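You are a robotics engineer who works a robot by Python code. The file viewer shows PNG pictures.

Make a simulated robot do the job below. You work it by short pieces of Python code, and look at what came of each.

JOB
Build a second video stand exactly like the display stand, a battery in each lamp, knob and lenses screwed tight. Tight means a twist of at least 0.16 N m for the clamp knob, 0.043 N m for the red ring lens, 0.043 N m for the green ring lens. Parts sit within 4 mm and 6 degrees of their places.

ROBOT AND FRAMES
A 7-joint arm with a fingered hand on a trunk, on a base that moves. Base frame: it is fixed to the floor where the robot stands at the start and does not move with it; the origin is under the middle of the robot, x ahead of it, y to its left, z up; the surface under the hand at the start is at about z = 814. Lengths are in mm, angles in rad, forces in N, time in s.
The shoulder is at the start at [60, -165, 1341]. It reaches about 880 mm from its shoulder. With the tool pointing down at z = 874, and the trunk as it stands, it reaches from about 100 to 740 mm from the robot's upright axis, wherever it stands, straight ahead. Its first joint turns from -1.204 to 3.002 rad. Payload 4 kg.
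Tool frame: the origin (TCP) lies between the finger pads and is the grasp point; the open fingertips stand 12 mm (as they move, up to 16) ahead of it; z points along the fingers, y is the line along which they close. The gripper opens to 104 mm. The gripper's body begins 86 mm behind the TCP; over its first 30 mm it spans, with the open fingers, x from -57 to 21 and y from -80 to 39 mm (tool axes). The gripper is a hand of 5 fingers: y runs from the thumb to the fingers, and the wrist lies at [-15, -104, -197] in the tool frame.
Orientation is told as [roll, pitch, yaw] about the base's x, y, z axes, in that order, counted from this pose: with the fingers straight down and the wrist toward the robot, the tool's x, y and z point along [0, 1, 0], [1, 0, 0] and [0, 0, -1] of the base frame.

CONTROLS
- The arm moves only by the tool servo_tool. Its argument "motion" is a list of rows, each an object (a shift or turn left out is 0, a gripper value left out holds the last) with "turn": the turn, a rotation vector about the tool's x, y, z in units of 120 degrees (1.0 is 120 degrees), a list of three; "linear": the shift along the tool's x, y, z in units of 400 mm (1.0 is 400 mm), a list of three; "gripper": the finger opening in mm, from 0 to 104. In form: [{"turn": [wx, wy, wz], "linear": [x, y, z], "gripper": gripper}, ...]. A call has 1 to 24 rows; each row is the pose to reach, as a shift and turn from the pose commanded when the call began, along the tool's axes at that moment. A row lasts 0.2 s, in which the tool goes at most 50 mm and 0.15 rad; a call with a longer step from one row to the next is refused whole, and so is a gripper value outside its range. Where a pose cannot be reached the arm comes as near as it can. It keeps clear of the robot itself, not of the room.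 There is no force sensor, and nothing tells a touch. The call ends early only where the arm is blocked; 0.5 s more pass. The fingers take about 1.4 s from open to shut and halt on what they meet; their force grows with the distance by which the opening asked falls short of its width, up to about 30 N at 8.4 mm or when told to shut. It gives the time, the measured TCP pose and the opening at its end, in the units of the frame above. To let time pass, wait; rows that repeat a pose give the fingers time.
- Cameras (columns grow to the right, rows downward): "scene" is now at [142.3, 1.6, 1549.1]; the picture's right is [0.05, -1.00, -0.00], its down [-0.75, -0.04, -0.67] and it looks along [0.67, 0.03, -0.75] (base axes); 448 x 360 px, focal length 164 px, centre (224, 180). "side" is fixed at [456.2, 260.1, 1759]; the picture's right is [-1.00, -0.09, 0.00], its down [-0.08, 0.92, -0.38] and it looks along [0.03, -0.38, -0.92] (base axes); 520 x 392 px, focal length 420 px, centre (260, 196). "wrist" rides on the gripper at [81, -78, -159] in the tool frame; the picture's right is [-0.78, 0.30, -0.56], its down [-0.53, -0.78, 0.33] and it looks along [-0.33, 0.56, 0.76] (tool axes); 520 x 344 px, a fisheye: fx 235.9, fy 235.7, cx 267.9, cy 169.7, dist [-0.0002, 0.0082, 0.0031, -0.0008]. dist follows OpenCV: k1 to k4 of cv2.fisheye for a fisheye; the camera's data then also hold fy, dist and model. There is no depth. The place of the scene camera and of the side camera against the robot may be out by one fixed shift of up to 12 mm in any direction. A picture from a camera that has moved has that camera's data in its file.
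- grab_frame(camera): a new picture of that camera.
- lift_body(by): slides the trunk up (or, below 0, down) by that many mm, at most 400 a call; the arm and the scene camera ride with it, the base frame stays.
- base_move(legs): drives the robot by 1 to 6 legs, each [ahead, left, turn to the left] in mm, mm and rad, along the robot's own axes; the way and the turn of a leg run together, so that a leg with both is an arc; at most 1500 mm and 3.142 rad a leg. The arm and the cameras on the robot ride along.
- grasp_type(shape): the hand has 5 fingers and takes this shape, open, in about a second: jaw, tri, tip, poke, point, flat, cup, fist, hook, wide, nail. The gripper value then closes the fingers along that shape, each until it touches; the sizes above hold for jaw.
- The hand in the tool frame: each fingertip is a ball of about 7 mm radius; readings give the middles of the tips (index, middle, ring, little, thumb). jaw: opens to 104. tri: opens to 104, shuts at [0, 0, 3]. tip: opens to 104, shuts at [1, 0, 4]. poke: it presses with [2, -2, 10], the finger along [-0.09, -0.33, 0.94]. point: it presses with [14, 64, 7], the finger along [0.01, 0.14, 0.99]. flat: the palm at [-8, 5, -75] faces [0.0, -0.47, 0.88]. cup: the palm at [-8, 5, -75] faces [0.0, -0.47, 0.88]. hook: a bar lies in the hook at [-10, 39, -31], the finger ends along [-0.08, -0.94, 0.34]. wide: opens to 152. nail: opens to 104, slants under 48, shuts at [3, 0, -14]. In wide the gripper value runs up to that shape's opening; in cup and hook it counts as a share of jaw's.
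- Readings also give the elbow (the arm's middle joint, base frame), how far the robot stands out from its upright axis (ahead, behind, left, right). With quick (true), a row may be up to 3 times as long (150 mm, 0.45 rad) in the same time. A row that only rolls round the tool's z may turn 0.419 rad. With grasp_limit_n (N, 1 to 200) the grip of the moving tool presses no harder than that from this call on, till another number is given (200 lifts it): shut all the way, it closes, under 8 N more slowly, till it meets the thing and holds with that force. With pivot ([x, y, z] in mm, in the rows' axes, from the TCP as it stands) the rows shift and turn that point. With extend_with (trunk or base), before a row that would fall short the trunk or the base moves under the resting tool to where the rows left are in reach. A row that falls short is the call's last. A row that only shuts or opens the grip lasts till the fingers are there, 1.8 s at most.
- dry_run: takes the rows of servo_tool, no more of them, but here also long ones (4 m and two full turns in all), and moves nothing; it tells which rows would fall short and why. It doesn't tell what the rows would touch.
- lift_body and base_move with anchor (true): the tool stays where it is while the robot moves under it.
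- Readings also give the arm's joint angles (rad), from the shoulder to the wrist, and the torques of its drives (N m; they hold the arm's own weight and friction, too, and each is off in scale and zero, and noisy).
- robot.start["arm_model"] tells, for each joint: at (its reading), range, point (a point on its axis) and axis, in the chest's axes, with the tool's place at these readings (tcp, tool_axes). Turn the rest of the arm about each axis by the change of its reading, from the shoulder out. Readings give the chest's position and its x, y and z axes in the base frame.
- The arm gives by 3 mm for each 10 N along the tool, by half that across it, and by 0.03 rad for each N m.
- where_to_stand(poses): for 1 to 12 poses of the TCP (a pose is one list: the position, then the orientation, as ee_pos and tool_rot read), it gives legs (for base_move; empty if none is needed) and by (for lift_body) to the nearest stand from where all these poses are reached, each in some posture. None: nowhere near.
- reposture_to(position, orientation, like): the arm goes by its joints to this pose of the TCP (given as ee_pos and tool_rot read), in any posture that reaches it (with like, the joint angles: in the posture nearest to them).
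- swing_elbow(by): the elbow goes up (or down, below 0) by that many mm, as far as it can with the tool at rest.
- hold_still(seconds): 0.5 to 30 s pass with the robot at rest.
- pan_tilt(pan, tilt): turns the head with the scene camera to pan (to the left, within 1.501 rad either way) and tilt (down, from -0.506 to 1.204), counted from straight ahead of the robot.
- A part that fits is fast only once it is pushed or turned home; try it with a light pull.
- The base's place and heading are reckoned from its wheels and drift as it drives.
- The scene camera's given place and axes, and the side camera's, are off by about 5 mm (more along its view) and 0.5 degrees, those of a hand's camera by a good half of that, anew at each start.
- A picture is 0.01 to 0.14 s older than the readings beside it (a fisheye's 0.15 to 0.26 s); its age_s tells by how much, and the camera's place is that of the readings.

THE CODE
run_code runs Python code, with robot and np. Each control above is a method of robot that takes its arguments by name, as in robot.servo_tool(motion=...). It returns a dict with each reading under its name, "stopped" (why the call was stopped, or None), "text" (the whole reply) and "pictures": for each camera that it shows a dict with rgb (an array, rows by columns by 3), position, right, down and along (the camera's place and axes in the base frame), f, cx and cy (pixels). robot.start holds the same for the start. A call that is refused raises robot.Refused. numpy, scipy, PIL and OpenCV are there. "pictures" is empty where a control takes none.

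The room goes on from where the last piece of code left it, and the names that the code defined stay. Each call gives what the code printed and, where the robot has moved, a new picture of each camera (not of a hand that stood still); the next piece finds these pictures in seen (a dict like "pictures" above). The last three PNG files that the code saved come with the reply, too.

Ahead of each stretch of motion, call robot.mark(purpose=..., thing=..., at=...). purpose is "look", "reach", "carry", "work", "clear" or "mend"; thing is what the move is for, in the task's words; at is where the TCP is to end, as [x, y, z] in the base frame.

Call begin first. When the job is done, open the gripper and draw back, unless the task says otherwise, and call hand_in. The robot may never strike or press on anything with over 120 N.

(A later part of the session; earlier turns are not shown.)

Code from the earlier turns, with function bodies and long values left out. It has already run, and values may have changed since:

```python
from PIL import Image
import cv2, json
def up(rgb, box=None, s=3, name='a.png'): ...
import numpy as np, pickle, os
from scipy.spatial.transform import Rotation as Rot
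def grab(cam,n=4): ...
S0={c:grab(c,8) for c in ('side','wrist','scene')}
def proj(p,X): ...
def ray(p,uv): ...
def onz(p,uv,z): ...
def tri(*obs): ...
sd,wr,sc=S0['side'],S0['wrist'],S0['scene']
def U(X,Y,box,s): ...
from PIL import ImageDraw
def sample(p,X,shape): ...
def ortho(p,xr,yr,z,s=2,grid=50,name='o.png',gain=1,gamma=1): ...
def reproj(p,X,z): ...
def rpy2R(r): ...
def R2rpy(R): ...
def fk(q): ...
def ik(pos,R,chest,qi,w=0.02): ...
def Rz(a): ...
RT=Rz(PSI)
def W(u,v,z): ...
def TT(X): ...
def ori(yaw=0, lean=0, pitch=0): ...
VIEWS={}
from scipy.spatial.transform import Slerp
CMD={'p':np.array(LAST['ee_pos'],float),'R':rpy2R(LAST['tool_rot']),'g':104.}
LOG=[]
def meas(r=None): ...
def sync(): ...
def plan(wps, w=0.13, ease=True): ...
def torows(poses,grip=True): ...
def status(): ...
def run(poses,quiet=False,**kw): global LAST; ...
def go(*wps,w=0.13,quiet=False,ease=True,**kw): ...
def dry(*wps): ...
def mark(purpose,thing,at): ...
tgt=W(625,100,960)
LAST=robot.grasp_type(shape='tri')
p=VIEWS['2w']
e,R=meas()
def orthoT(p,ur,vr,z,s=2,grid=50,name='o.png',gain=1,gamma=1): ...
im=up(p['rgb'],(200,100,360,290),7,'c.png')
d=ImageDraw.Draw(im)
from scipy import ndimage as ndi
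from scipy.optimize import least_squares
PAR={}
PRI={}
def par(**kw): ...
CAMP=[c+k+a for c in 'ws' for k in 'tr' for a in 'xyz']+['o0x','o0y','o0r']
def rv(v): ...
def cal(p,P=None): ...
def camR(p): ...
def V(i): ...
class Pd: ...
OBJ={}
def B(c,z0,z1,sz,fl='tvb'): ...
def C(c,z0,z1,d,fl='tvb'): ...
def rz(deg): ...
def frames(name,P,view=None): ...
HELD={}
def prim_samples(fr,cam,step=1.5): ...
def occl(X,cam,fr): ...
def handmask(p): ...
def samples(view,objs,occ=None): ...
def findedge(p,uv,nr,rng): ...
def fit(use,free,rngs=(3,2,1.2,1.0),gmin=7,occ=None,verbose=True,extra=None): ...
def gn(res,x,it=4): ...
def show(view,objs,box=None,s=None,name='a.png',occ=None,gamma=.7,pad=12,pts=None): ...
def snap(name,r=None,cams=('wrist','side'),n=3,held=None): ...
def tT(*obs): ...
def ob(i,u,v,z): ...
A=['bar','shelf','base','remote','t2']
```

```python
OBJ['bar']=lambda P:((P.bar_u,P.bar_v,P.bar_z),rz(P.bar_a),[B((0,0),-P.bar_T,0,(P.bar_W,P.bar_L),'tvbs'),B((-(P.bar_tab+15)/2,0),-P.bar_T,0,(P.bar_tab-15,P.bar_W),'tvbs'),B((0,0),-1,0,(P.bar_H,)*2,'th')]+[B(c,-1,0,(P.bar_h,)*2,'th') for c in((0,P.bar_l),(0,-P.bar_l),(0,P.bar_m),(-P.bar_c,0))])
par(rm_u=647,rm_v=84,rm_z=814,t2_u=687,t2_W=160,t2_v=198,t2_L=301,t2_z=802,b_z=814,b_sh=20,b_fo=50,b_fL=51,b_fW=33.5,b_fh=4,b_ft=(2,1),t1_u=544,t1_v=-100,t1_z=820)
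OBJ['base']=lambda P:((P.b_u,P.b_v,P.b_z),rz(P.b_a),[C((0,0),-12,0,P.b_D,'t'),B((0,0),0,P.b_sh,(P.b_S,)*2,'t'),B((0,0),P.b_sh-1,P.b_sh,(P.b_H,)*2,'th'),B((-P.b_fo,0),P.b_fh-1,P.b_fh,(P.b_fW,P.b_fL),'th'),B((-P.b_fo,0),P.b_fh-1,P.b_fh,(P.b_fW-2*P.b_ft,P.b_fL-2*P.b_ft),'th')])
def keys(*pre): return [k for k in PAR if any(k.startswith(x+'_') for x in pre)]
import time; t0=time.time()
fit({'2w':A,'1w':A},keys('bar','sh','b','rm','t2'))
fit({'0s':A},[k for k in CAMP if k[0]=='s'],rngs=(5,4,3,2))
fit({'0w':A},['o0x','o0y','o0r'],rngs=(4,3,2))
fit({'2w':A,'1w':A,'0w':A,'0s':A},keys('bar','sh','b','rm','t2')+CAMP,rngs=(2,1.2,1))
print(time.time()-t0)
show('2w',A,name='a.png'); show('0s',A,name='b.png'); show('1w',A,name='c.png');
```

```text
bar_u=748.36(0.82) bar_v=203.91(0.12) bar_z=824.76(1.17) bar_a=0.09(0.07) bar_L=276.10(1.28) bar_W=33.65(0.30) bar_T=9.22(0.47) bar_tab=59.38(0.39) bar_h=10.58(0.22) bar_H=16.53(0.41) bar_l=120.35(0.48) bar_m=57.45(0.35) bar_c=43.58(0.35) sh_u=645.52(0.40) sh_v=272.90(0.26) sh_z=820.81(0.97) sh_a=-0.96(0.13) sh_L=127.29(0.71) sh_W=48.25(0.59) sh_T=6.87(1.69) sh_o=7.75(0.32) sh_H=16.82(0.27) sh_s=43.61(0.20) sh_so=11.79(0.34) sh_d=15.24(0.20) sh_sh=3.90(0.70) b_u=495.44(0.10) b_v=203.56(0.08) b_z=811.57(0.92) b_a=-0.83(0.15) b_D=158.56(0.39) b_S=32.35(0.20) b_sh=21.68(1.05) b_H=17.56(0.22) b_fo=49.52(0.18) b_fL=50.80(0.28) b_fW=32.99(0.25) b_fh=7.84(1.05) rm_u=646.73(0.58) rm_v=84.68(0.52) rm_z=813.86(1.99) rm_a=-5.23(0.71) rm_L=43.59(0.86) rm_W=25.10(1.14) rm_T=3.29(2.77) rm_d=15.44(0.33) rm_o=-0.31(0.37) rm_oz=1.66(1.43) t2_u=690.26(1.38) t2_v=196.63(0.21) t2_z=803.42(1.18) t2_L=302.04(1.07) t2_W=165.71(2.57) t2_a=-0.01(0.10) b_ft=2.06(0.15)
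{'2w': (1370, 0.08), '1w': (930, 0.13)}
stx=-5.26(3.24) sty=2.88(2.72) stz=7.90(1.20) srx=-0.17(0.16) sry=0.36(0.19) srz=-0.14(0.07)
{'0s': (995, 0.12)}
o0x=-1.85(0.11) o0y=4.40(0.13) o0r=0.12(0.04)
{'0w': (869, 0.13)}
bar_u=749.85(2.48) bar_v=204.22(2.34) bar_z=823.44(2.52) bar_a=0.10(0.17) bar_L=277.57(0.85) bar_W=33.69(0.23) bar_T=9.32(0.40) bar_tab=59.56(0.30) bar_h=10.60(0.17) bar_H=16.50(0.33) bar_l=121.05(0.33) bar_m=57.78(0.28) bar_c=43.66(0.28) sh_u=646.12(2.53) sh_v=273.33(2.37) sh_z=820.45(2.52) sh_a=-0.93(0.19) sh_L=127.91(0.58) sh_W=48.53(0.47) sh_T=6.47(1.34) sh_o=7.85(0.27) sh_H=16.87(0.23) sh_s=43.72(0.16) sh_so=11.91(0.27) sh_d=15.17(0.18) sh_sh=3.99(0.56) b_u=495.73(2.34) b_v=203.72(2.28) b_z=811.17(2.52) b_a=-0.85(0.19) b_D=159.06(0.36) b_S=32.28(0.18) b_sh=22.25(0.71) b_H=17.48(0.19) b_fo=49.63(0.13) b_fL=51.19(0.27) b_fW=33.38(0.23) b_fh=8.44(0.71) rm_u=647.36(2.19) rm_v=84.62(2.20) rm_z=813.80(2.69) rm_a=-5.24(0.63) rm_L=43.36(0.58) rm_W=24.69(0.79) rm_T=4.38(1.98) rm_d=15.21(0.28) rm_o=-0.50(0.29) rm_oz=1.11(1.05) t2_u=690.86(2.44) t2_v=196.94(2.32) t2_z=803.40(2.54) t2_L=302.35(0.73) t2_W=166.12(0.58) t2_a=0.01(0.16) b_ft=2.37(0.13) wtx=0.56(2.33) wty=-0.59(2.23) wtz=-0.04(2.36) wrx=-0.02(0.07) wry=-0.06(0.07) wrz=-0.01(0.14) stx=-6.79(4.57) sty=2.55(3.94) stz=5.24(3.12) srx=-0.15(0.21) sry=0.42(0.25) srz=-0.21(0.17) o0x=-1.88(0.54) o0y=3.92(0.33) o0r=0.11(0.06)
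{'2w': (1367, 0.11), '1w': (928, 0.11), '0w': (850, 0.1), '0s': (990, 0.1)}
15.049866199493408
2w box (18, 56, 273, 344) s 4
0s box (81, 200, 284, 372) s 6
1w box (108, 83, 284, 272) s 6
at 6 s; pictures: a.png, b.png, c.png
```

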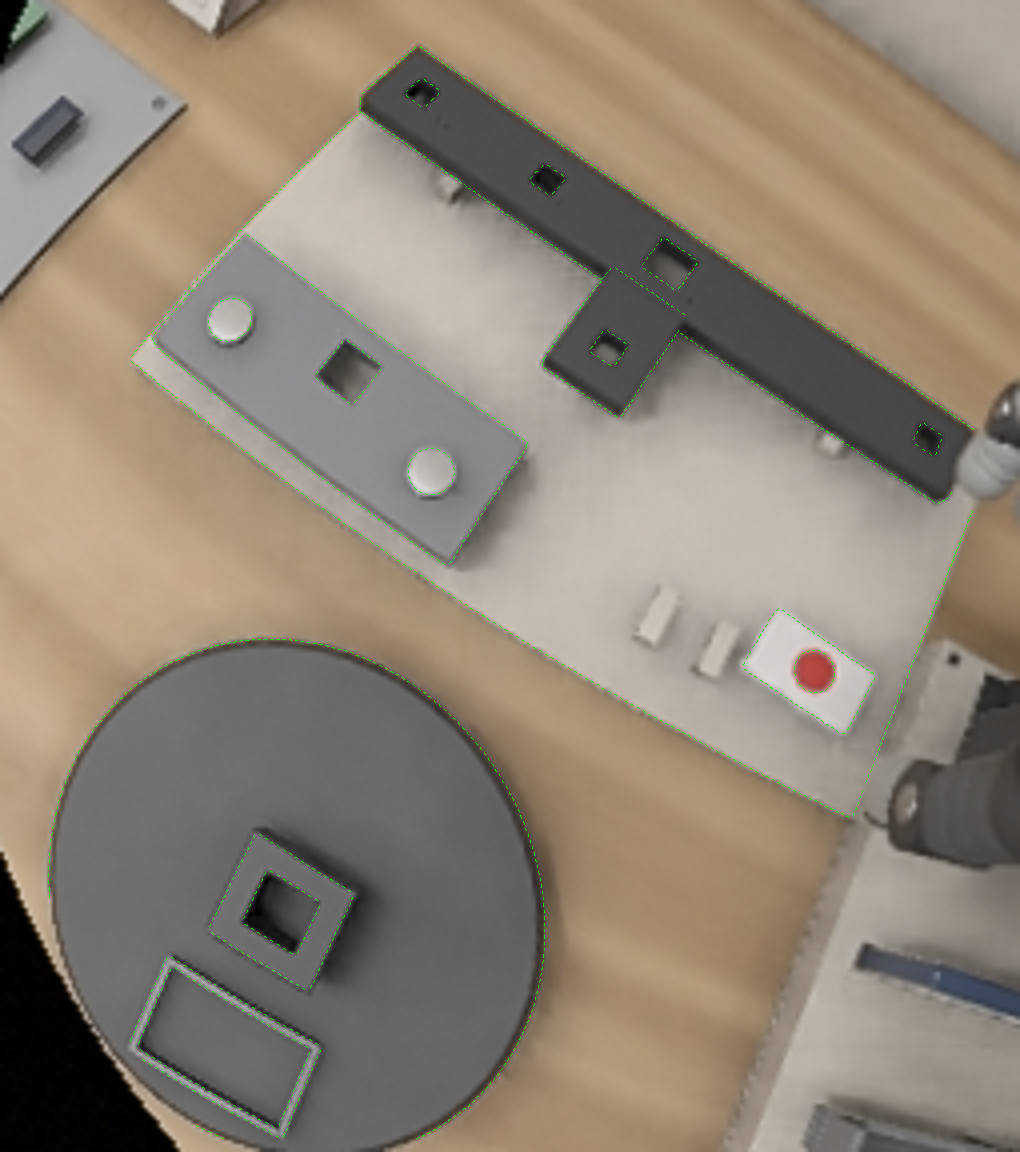

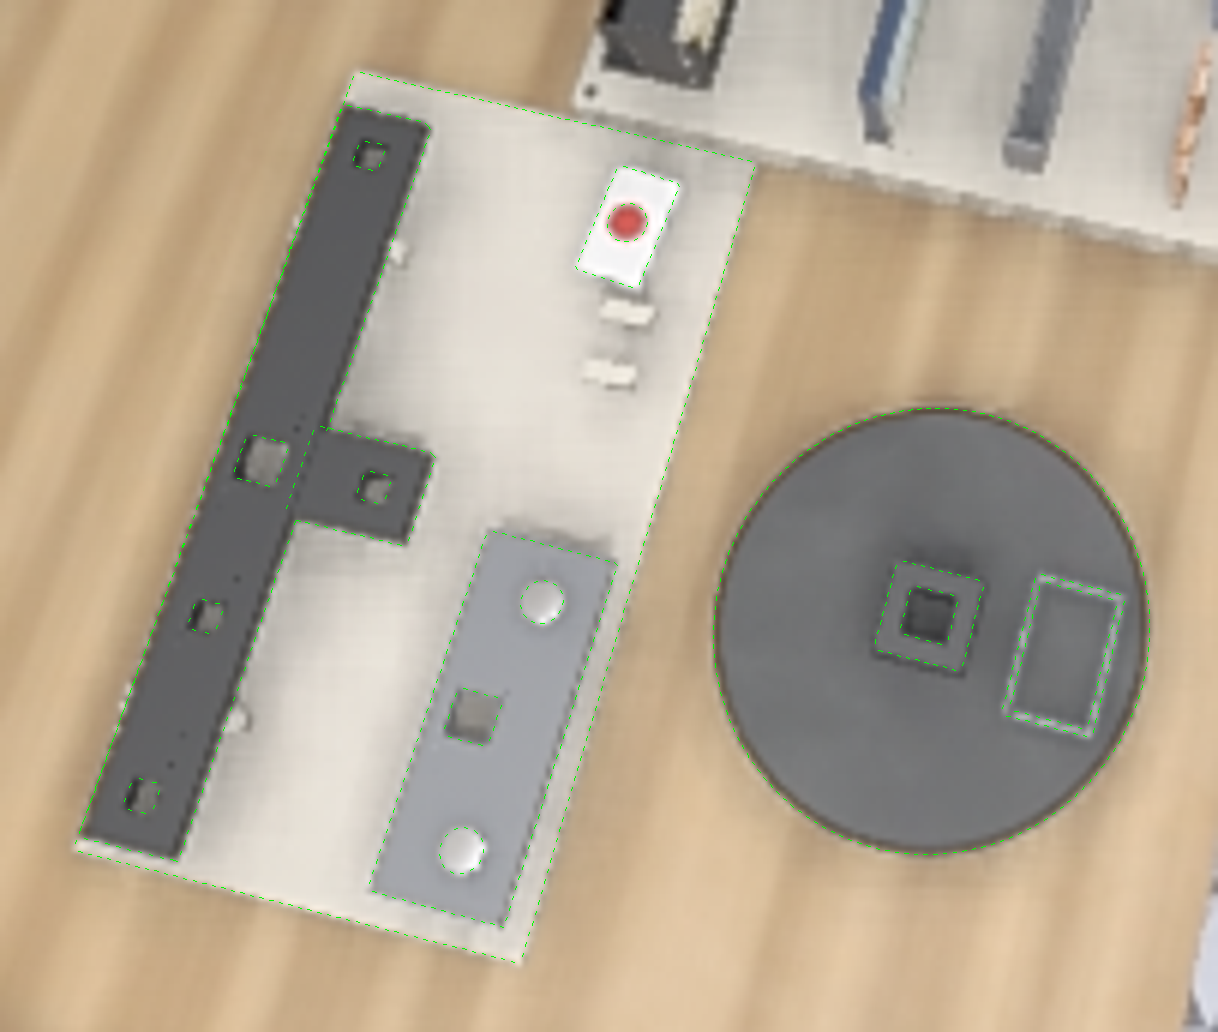

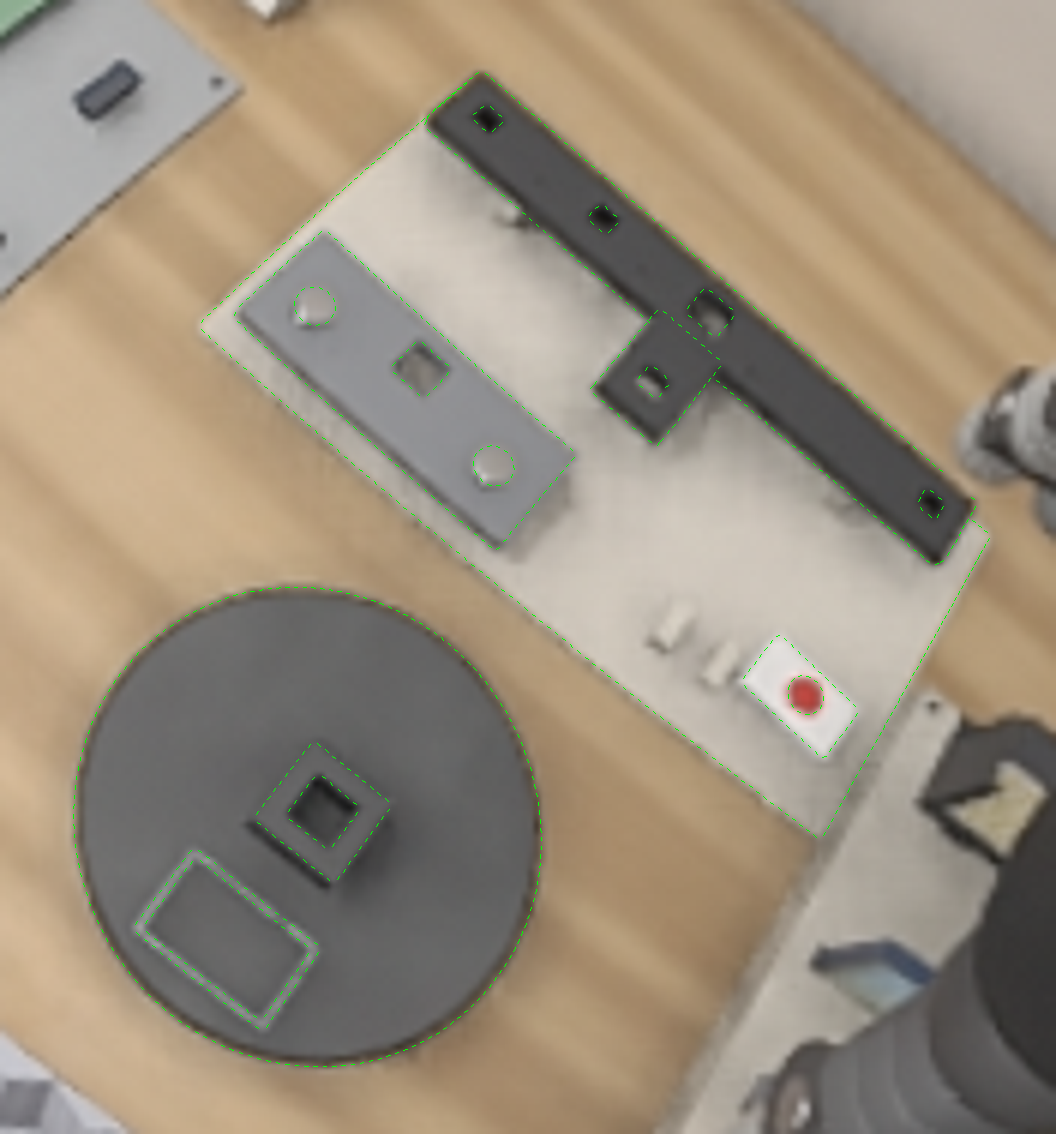

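```python
par(t1_u=544,t1_v=-96,t1_z=820,t1_L=285,t1_W=274)
fit({'0w':['t1'],'1w':['t1'],'2w':['t1'],'1s':['t1'],'0s':['t1']},keys('t1'),rngs=(4,3,2,1))
orthoT(V('0w'),(390,720),(-260,60),PAR['t1_z'],4,20,'a.png',gamma=.7)
orthoT(V('1s'),(390,720),(-260,60),PAR['t1_z'],4,20,'b.png',gamma=.7)
show('0w',None,(110,130,290,330),7,'c.png');
```

```text
t1_u=543.72(0.18) t1_v=-99.92(0.41) t1_z=822.50(0.58) t1_L=290.37(0.51) t1_W=274.25(0.38) t1_a=0.05(0.08)
{'0w': (262, 0.11), '1w': (198, 0.12), '2w': (96, 0.14), '1s': (216, 0.14), '0s': (289, 0.12)}
0w box (110, 130, 290, 330) s 7
at 6 s; pictures: a.png, b.png, c.png
```

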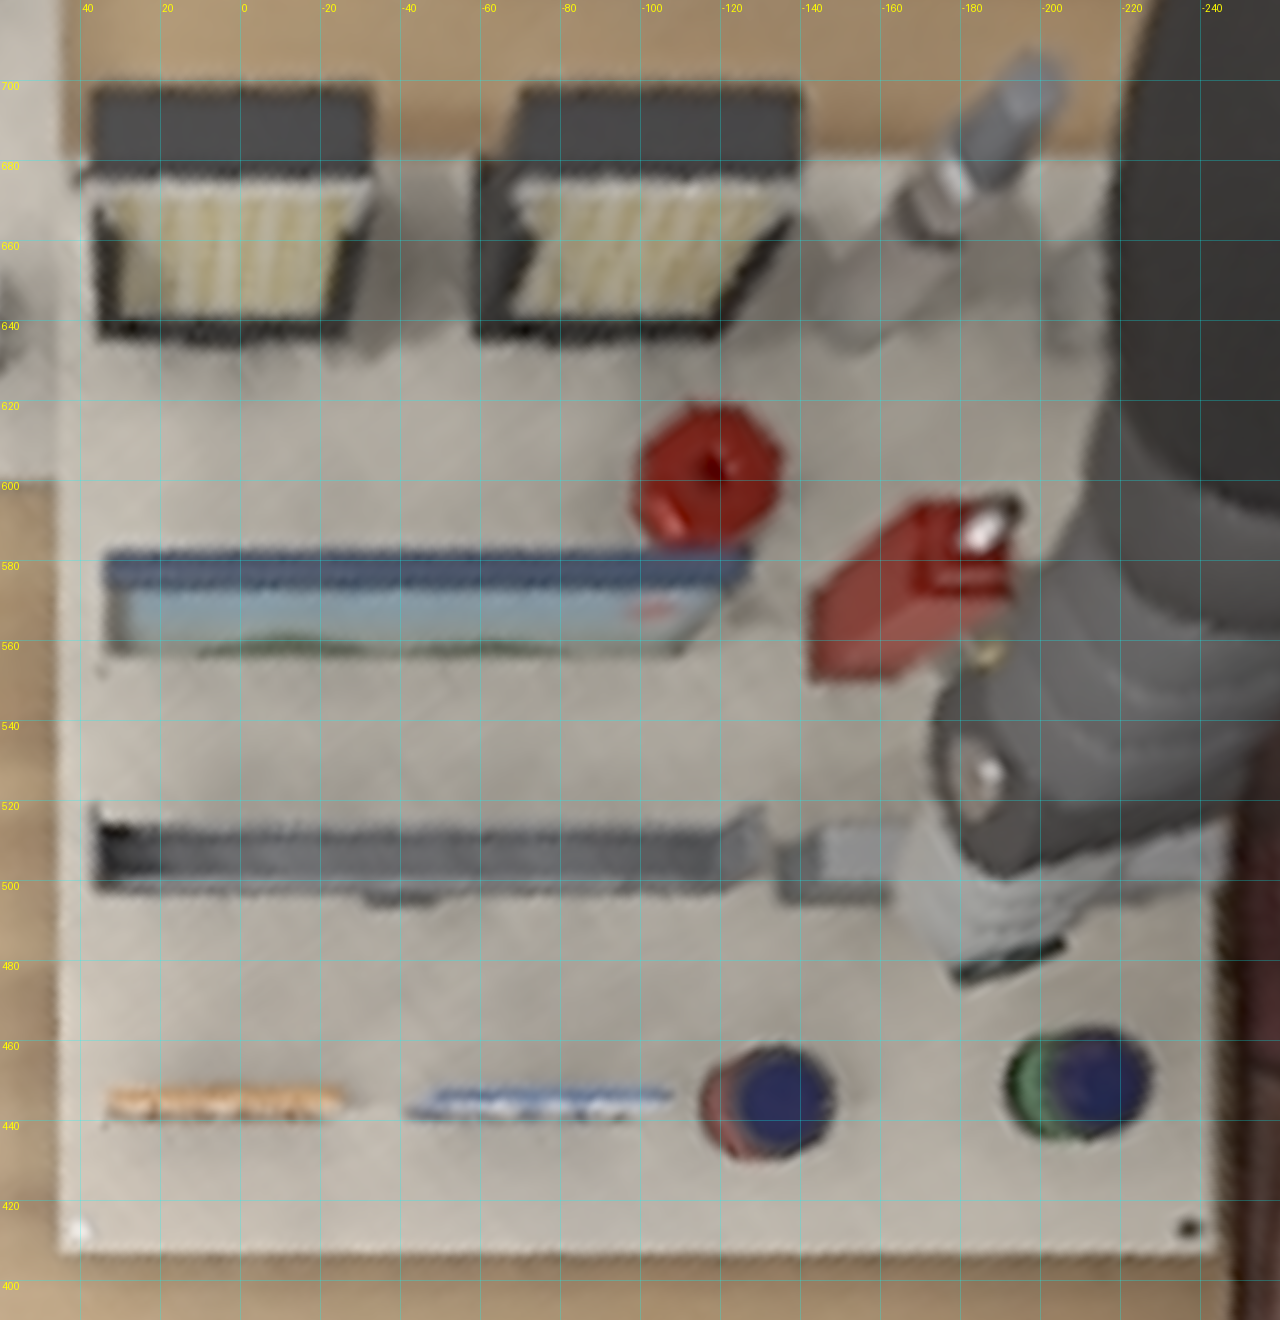

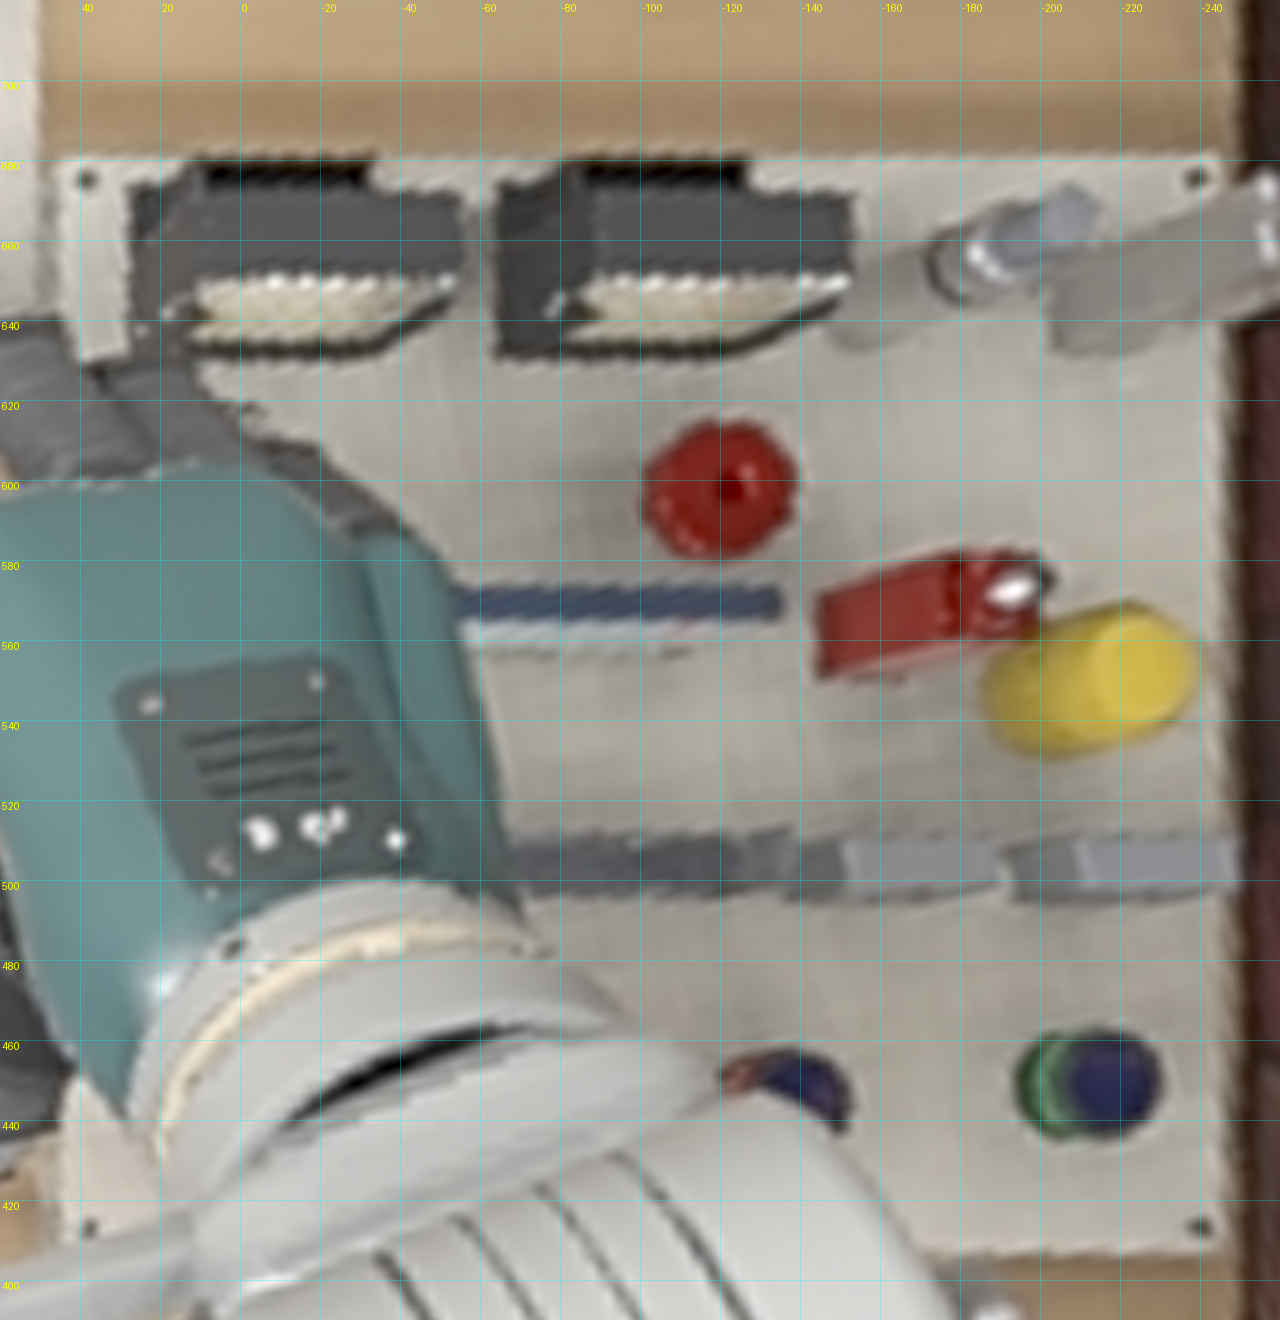

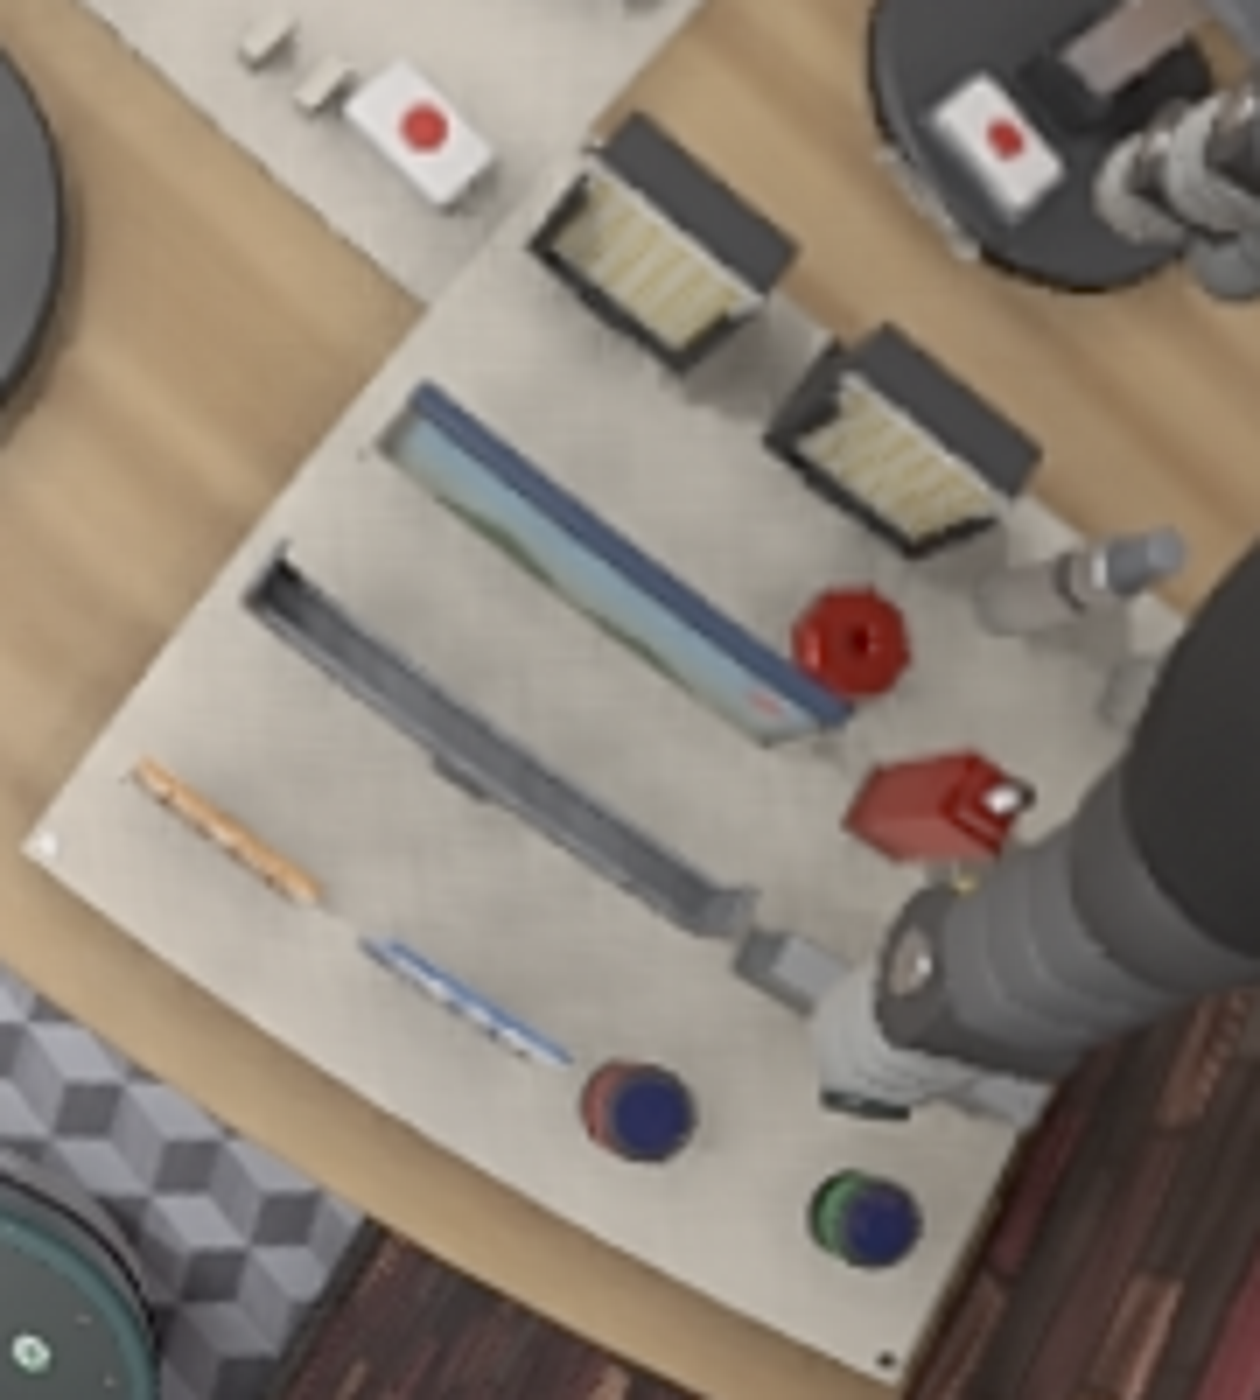

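```python
print(LAST['pictures'].keys())
MOUNT=[]
for i in ('0w','1w','2w'):
    p=VIEWS[i]; MOUNT.append((p['eeR'].T@(p['position']-p['ee']),p['eeR'].T@camR(p)))
def mount():
    return np.mean([m[0] for m in MOUNT],0),Rot.from_matrix([m[1] for m in MOUNT]).mean().as_matrix()
MT,MR=mount()
def hand(p=None):
    p=p or robot.grab_frame(camera='wrist')['pictures']['wrist']
    R=camR(p)@MR.T; return p['position']-R@MT,R
def status():
    p,R=meas(); c=robot.grab_frame(camera='wrist')['pictures']['wrist']; MOUNT.append((R.T@(c['position']-p),R.T@camR(c)))
    h,hR=hand(c); e=TT(h-CMD['p']); er=np.degrees(TT(Rot.from_matrix(hR@CMD['R'].T).as_rotvec()))
    if LOG: LOG[-1][1]['cam']={k:v for k,v in c.items() if k!='rgb'}
    print('t',LAST['time_s'],'T',TT(h),'err',e,er,'ee-err',TT(p-CMD['p']),'open',LAST['opening'],'tq',LAST['joint torques'],LAST['stopped'] or '')
par(wtx=(3.3,1.5),wty=(1.5,1.5),wtz=(0,3))
A2=A+['t1']
fit({'2w':A2,'1w':A2,'0w':A2,'0s':A2},keys('bar','sh','b','rm','t2','t1')+CAMP,rngs=(4,3,2,1.2,1))
Rg=ori(PAR['rm_a'],6)
pr=W(PAR['rm_u'],PAR['rm_v'],0)+RT@rz(PAR['rm_a'])@[0,9,0]
mark('reach','remote',pr+[0,0,816])
go(dict(p=pr+[0,0,868]+W(0,6,0),R=Rg,g=42))
snap('3'); show('3w',A2,(100,100,360,344),5,'a.png'); show('3s',None,(130,170,290,300),8,'b.png');
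```

```text
dict_keys([])
bar_u=748.93(1.82) bar_v=201.57(1.62) bar_z=824.26(2.10) bar_a=0.07(0.15) bar_L=277.30(0.79) bar_W=33.65(0.23) bar_T=9.29(0.40) bar_tab=59.48(0.29) bar_h=10.61(0.17) bar_H=16.49(0.33) bar_l=120.94(0.29) bar_m=57.74(0.27) bar_c=43.58(0.28) sh_u=645.30(1.88) sh_v=270.61(1.61) sh_z=821.46(2.10) sh_a=-0.95(0.17) sh_L=127.83(0.57) sh_W=48.46(0.46) sh_T=6.50(1.33) sh_o=7.84(0.27) sh_H=16.85(0.22) sh_s=43.67(0.15) sh_so=11.90(0.27) sh_d=15.15(0.17) sh_sh=4.01(0.56) b_u=495.08(1.74) b_v=201.13(1.52) b_z=812.37(2.07) b_a=-0.87(0.18) b_D=158.82(0.32) b_S=32.25(0.18) b_sh=22.09(0.70) b_H=17.46(0.19) b_fo=49.59(0.13) b_fL=51.17(0.26) b_fW=33.36(0.22) b_fh=8.44(0.70) rm_u=646.51(1.60) rm_v=82.14(1.50) rm_z=814.67(2.29) rm_a=-5.25(0.63) rm_L=43.32(0.57) rm_W=24.66(0.79) rm_T=4.37(1.98) rm_d=15.18(0.28) rm_o=-0.51(0.29) rm_oz=1.12(1.05) t2_u=690.03(1.79) t2_v=194.33(1.59) t2_z=804.20(2.12) t2_L=302.16(0.67) t2_W=165.97(0.53) t2_a=-0.00(0.15) t1_u=542.85(1.37) t1_v=-101.69(1.45) t1_z=823.69(2.12) t1_L=289.24(0.69) t1_W=273.76(0.60) t1_a=0.03(0.15) b_ft=2.39(0.13) wtx=2.96(1.37) wty=0.98(1.35) wtz=0.11(2.30) wrx=-0.06(0.06) wry=-0.12(0.05) wrz=-0.00(0.12) stx=-4.29(3.72) sty=-0.93(3.14) stz=7.08(2.57) srx=-0.24(0.18) sry=0.35(0.20) srz=-0.17(0.15) o0x=-1.97(0.47) o0y=4.12(0.27) o0r=0.10(0.04)
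{'2w': (1462, 0.11), '1w': (1126, 0.11), '0w': (1093, 0.09), '0s': (1279, 0.1)}
t 7.0 T [645.18  97.58 867.26] err [-2.15  0.48 -0.74] [-0.02  0.27 -0.01] ee-err [-2.21 -0.96 -0.2 ] open 39.3 tq [16.06, 2.28, 1.49, 6.68, -0.35, 0.72, 0.09] 
3w box (100, 100, 360, 344) s 5
3s box (130, 170, 290, 300) s 8
at 7 s; pictures: scene, wrist, side, a.png, b.png
```

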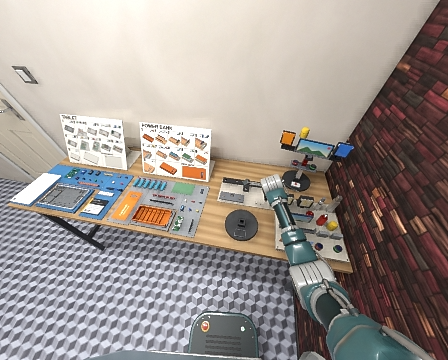

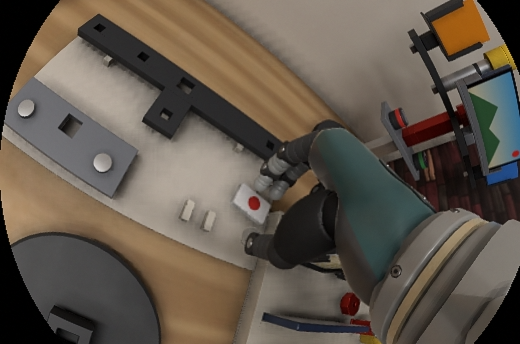

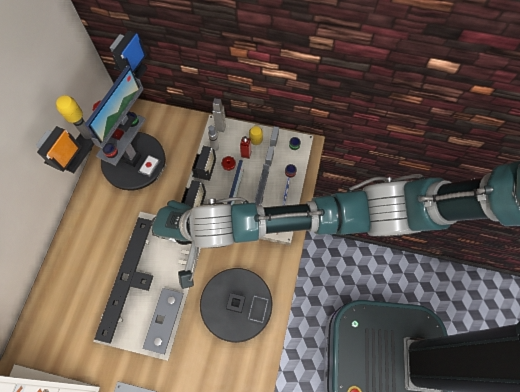

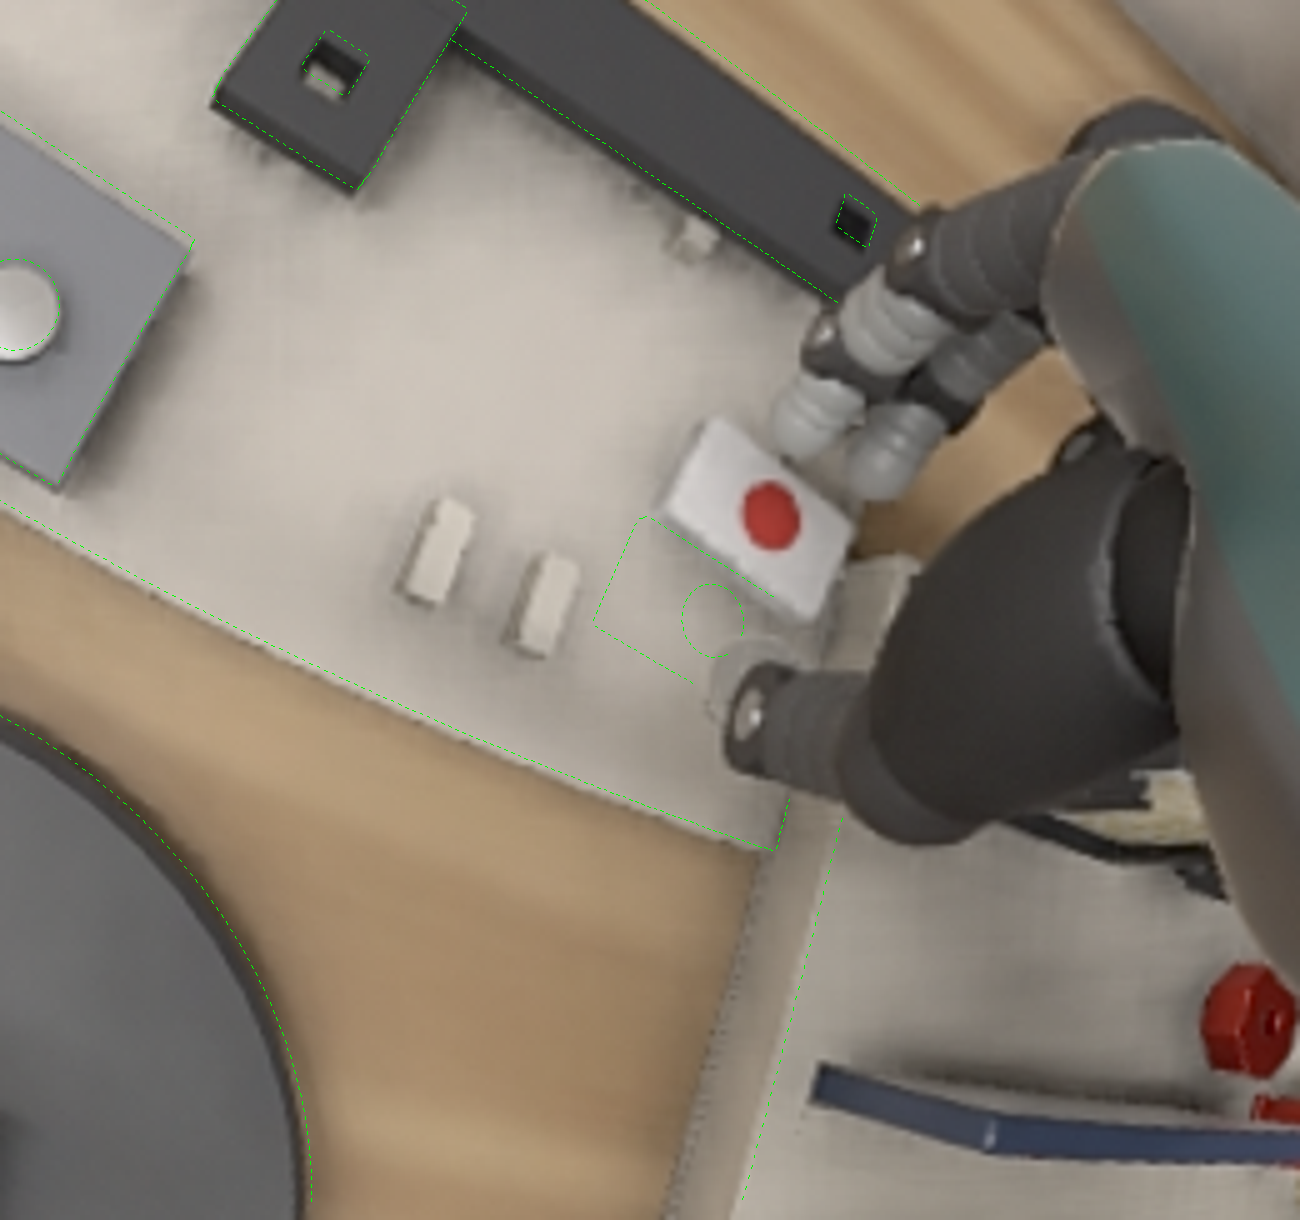

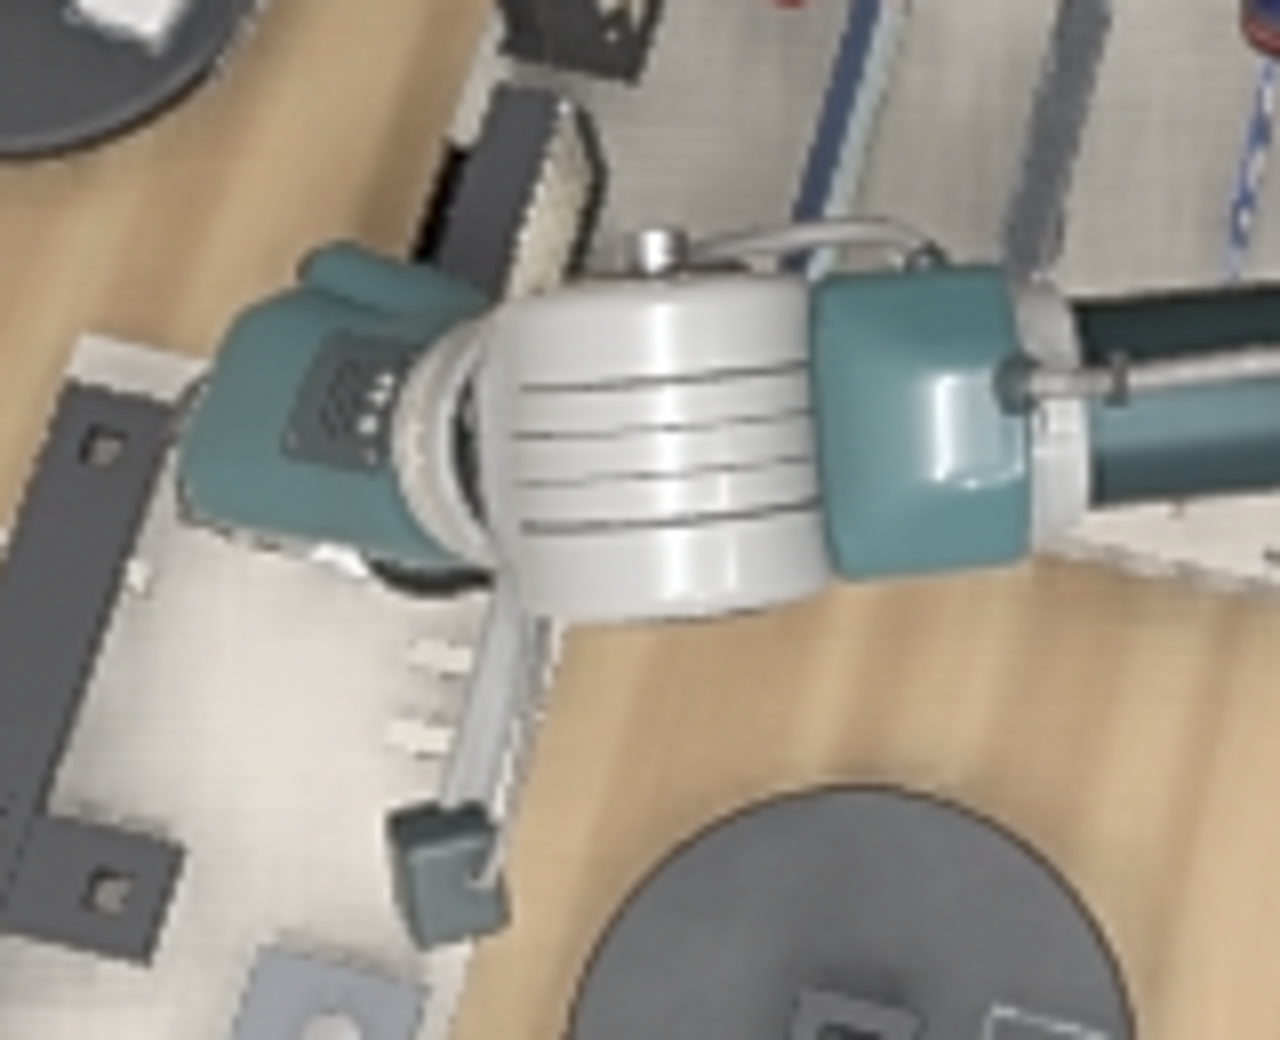

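```python
snap('3b')
print(np.abs(VIEWS['3bw']['f32']-VIEWS['3w']['f32']).max(), VIEWS['3bw']['position'],VIEWS['3w']['position'])
a=orthoT(V('3w'),(590,730),(30,170),814,5,10,None,gamma=.8); b=orthoT(V('2w'),(590,730),(30,170),814,5,10,None,gamma=.8)
def hcat(ims,name):
    o=Image.new('RGB',(sum(i.width for i in ims),max(i.height for i in ims))); x=0
    for i in ims: o.paste(i,(x,0)); x+=i.width
    o.save(name)
hcat([b,a],'a.png')
show('3w',A2,(0,0,520,344),3,'b.png')
d=np.abs(VIEWS['3s']['f32']-VIEWS['0s']['f32']).max(-1); up(np.clip(d*4,0,255).astype(np.uint8),(0,0,340,392),3,'c.png');
```

```text
3.6666718 [ 600.1  121.3 1017.5] [ 600.1  121.3 1017.5]
3w box (0, 0, 520, 344) s 3
at 7 s; pictures: a.png, b.png, c.png
```

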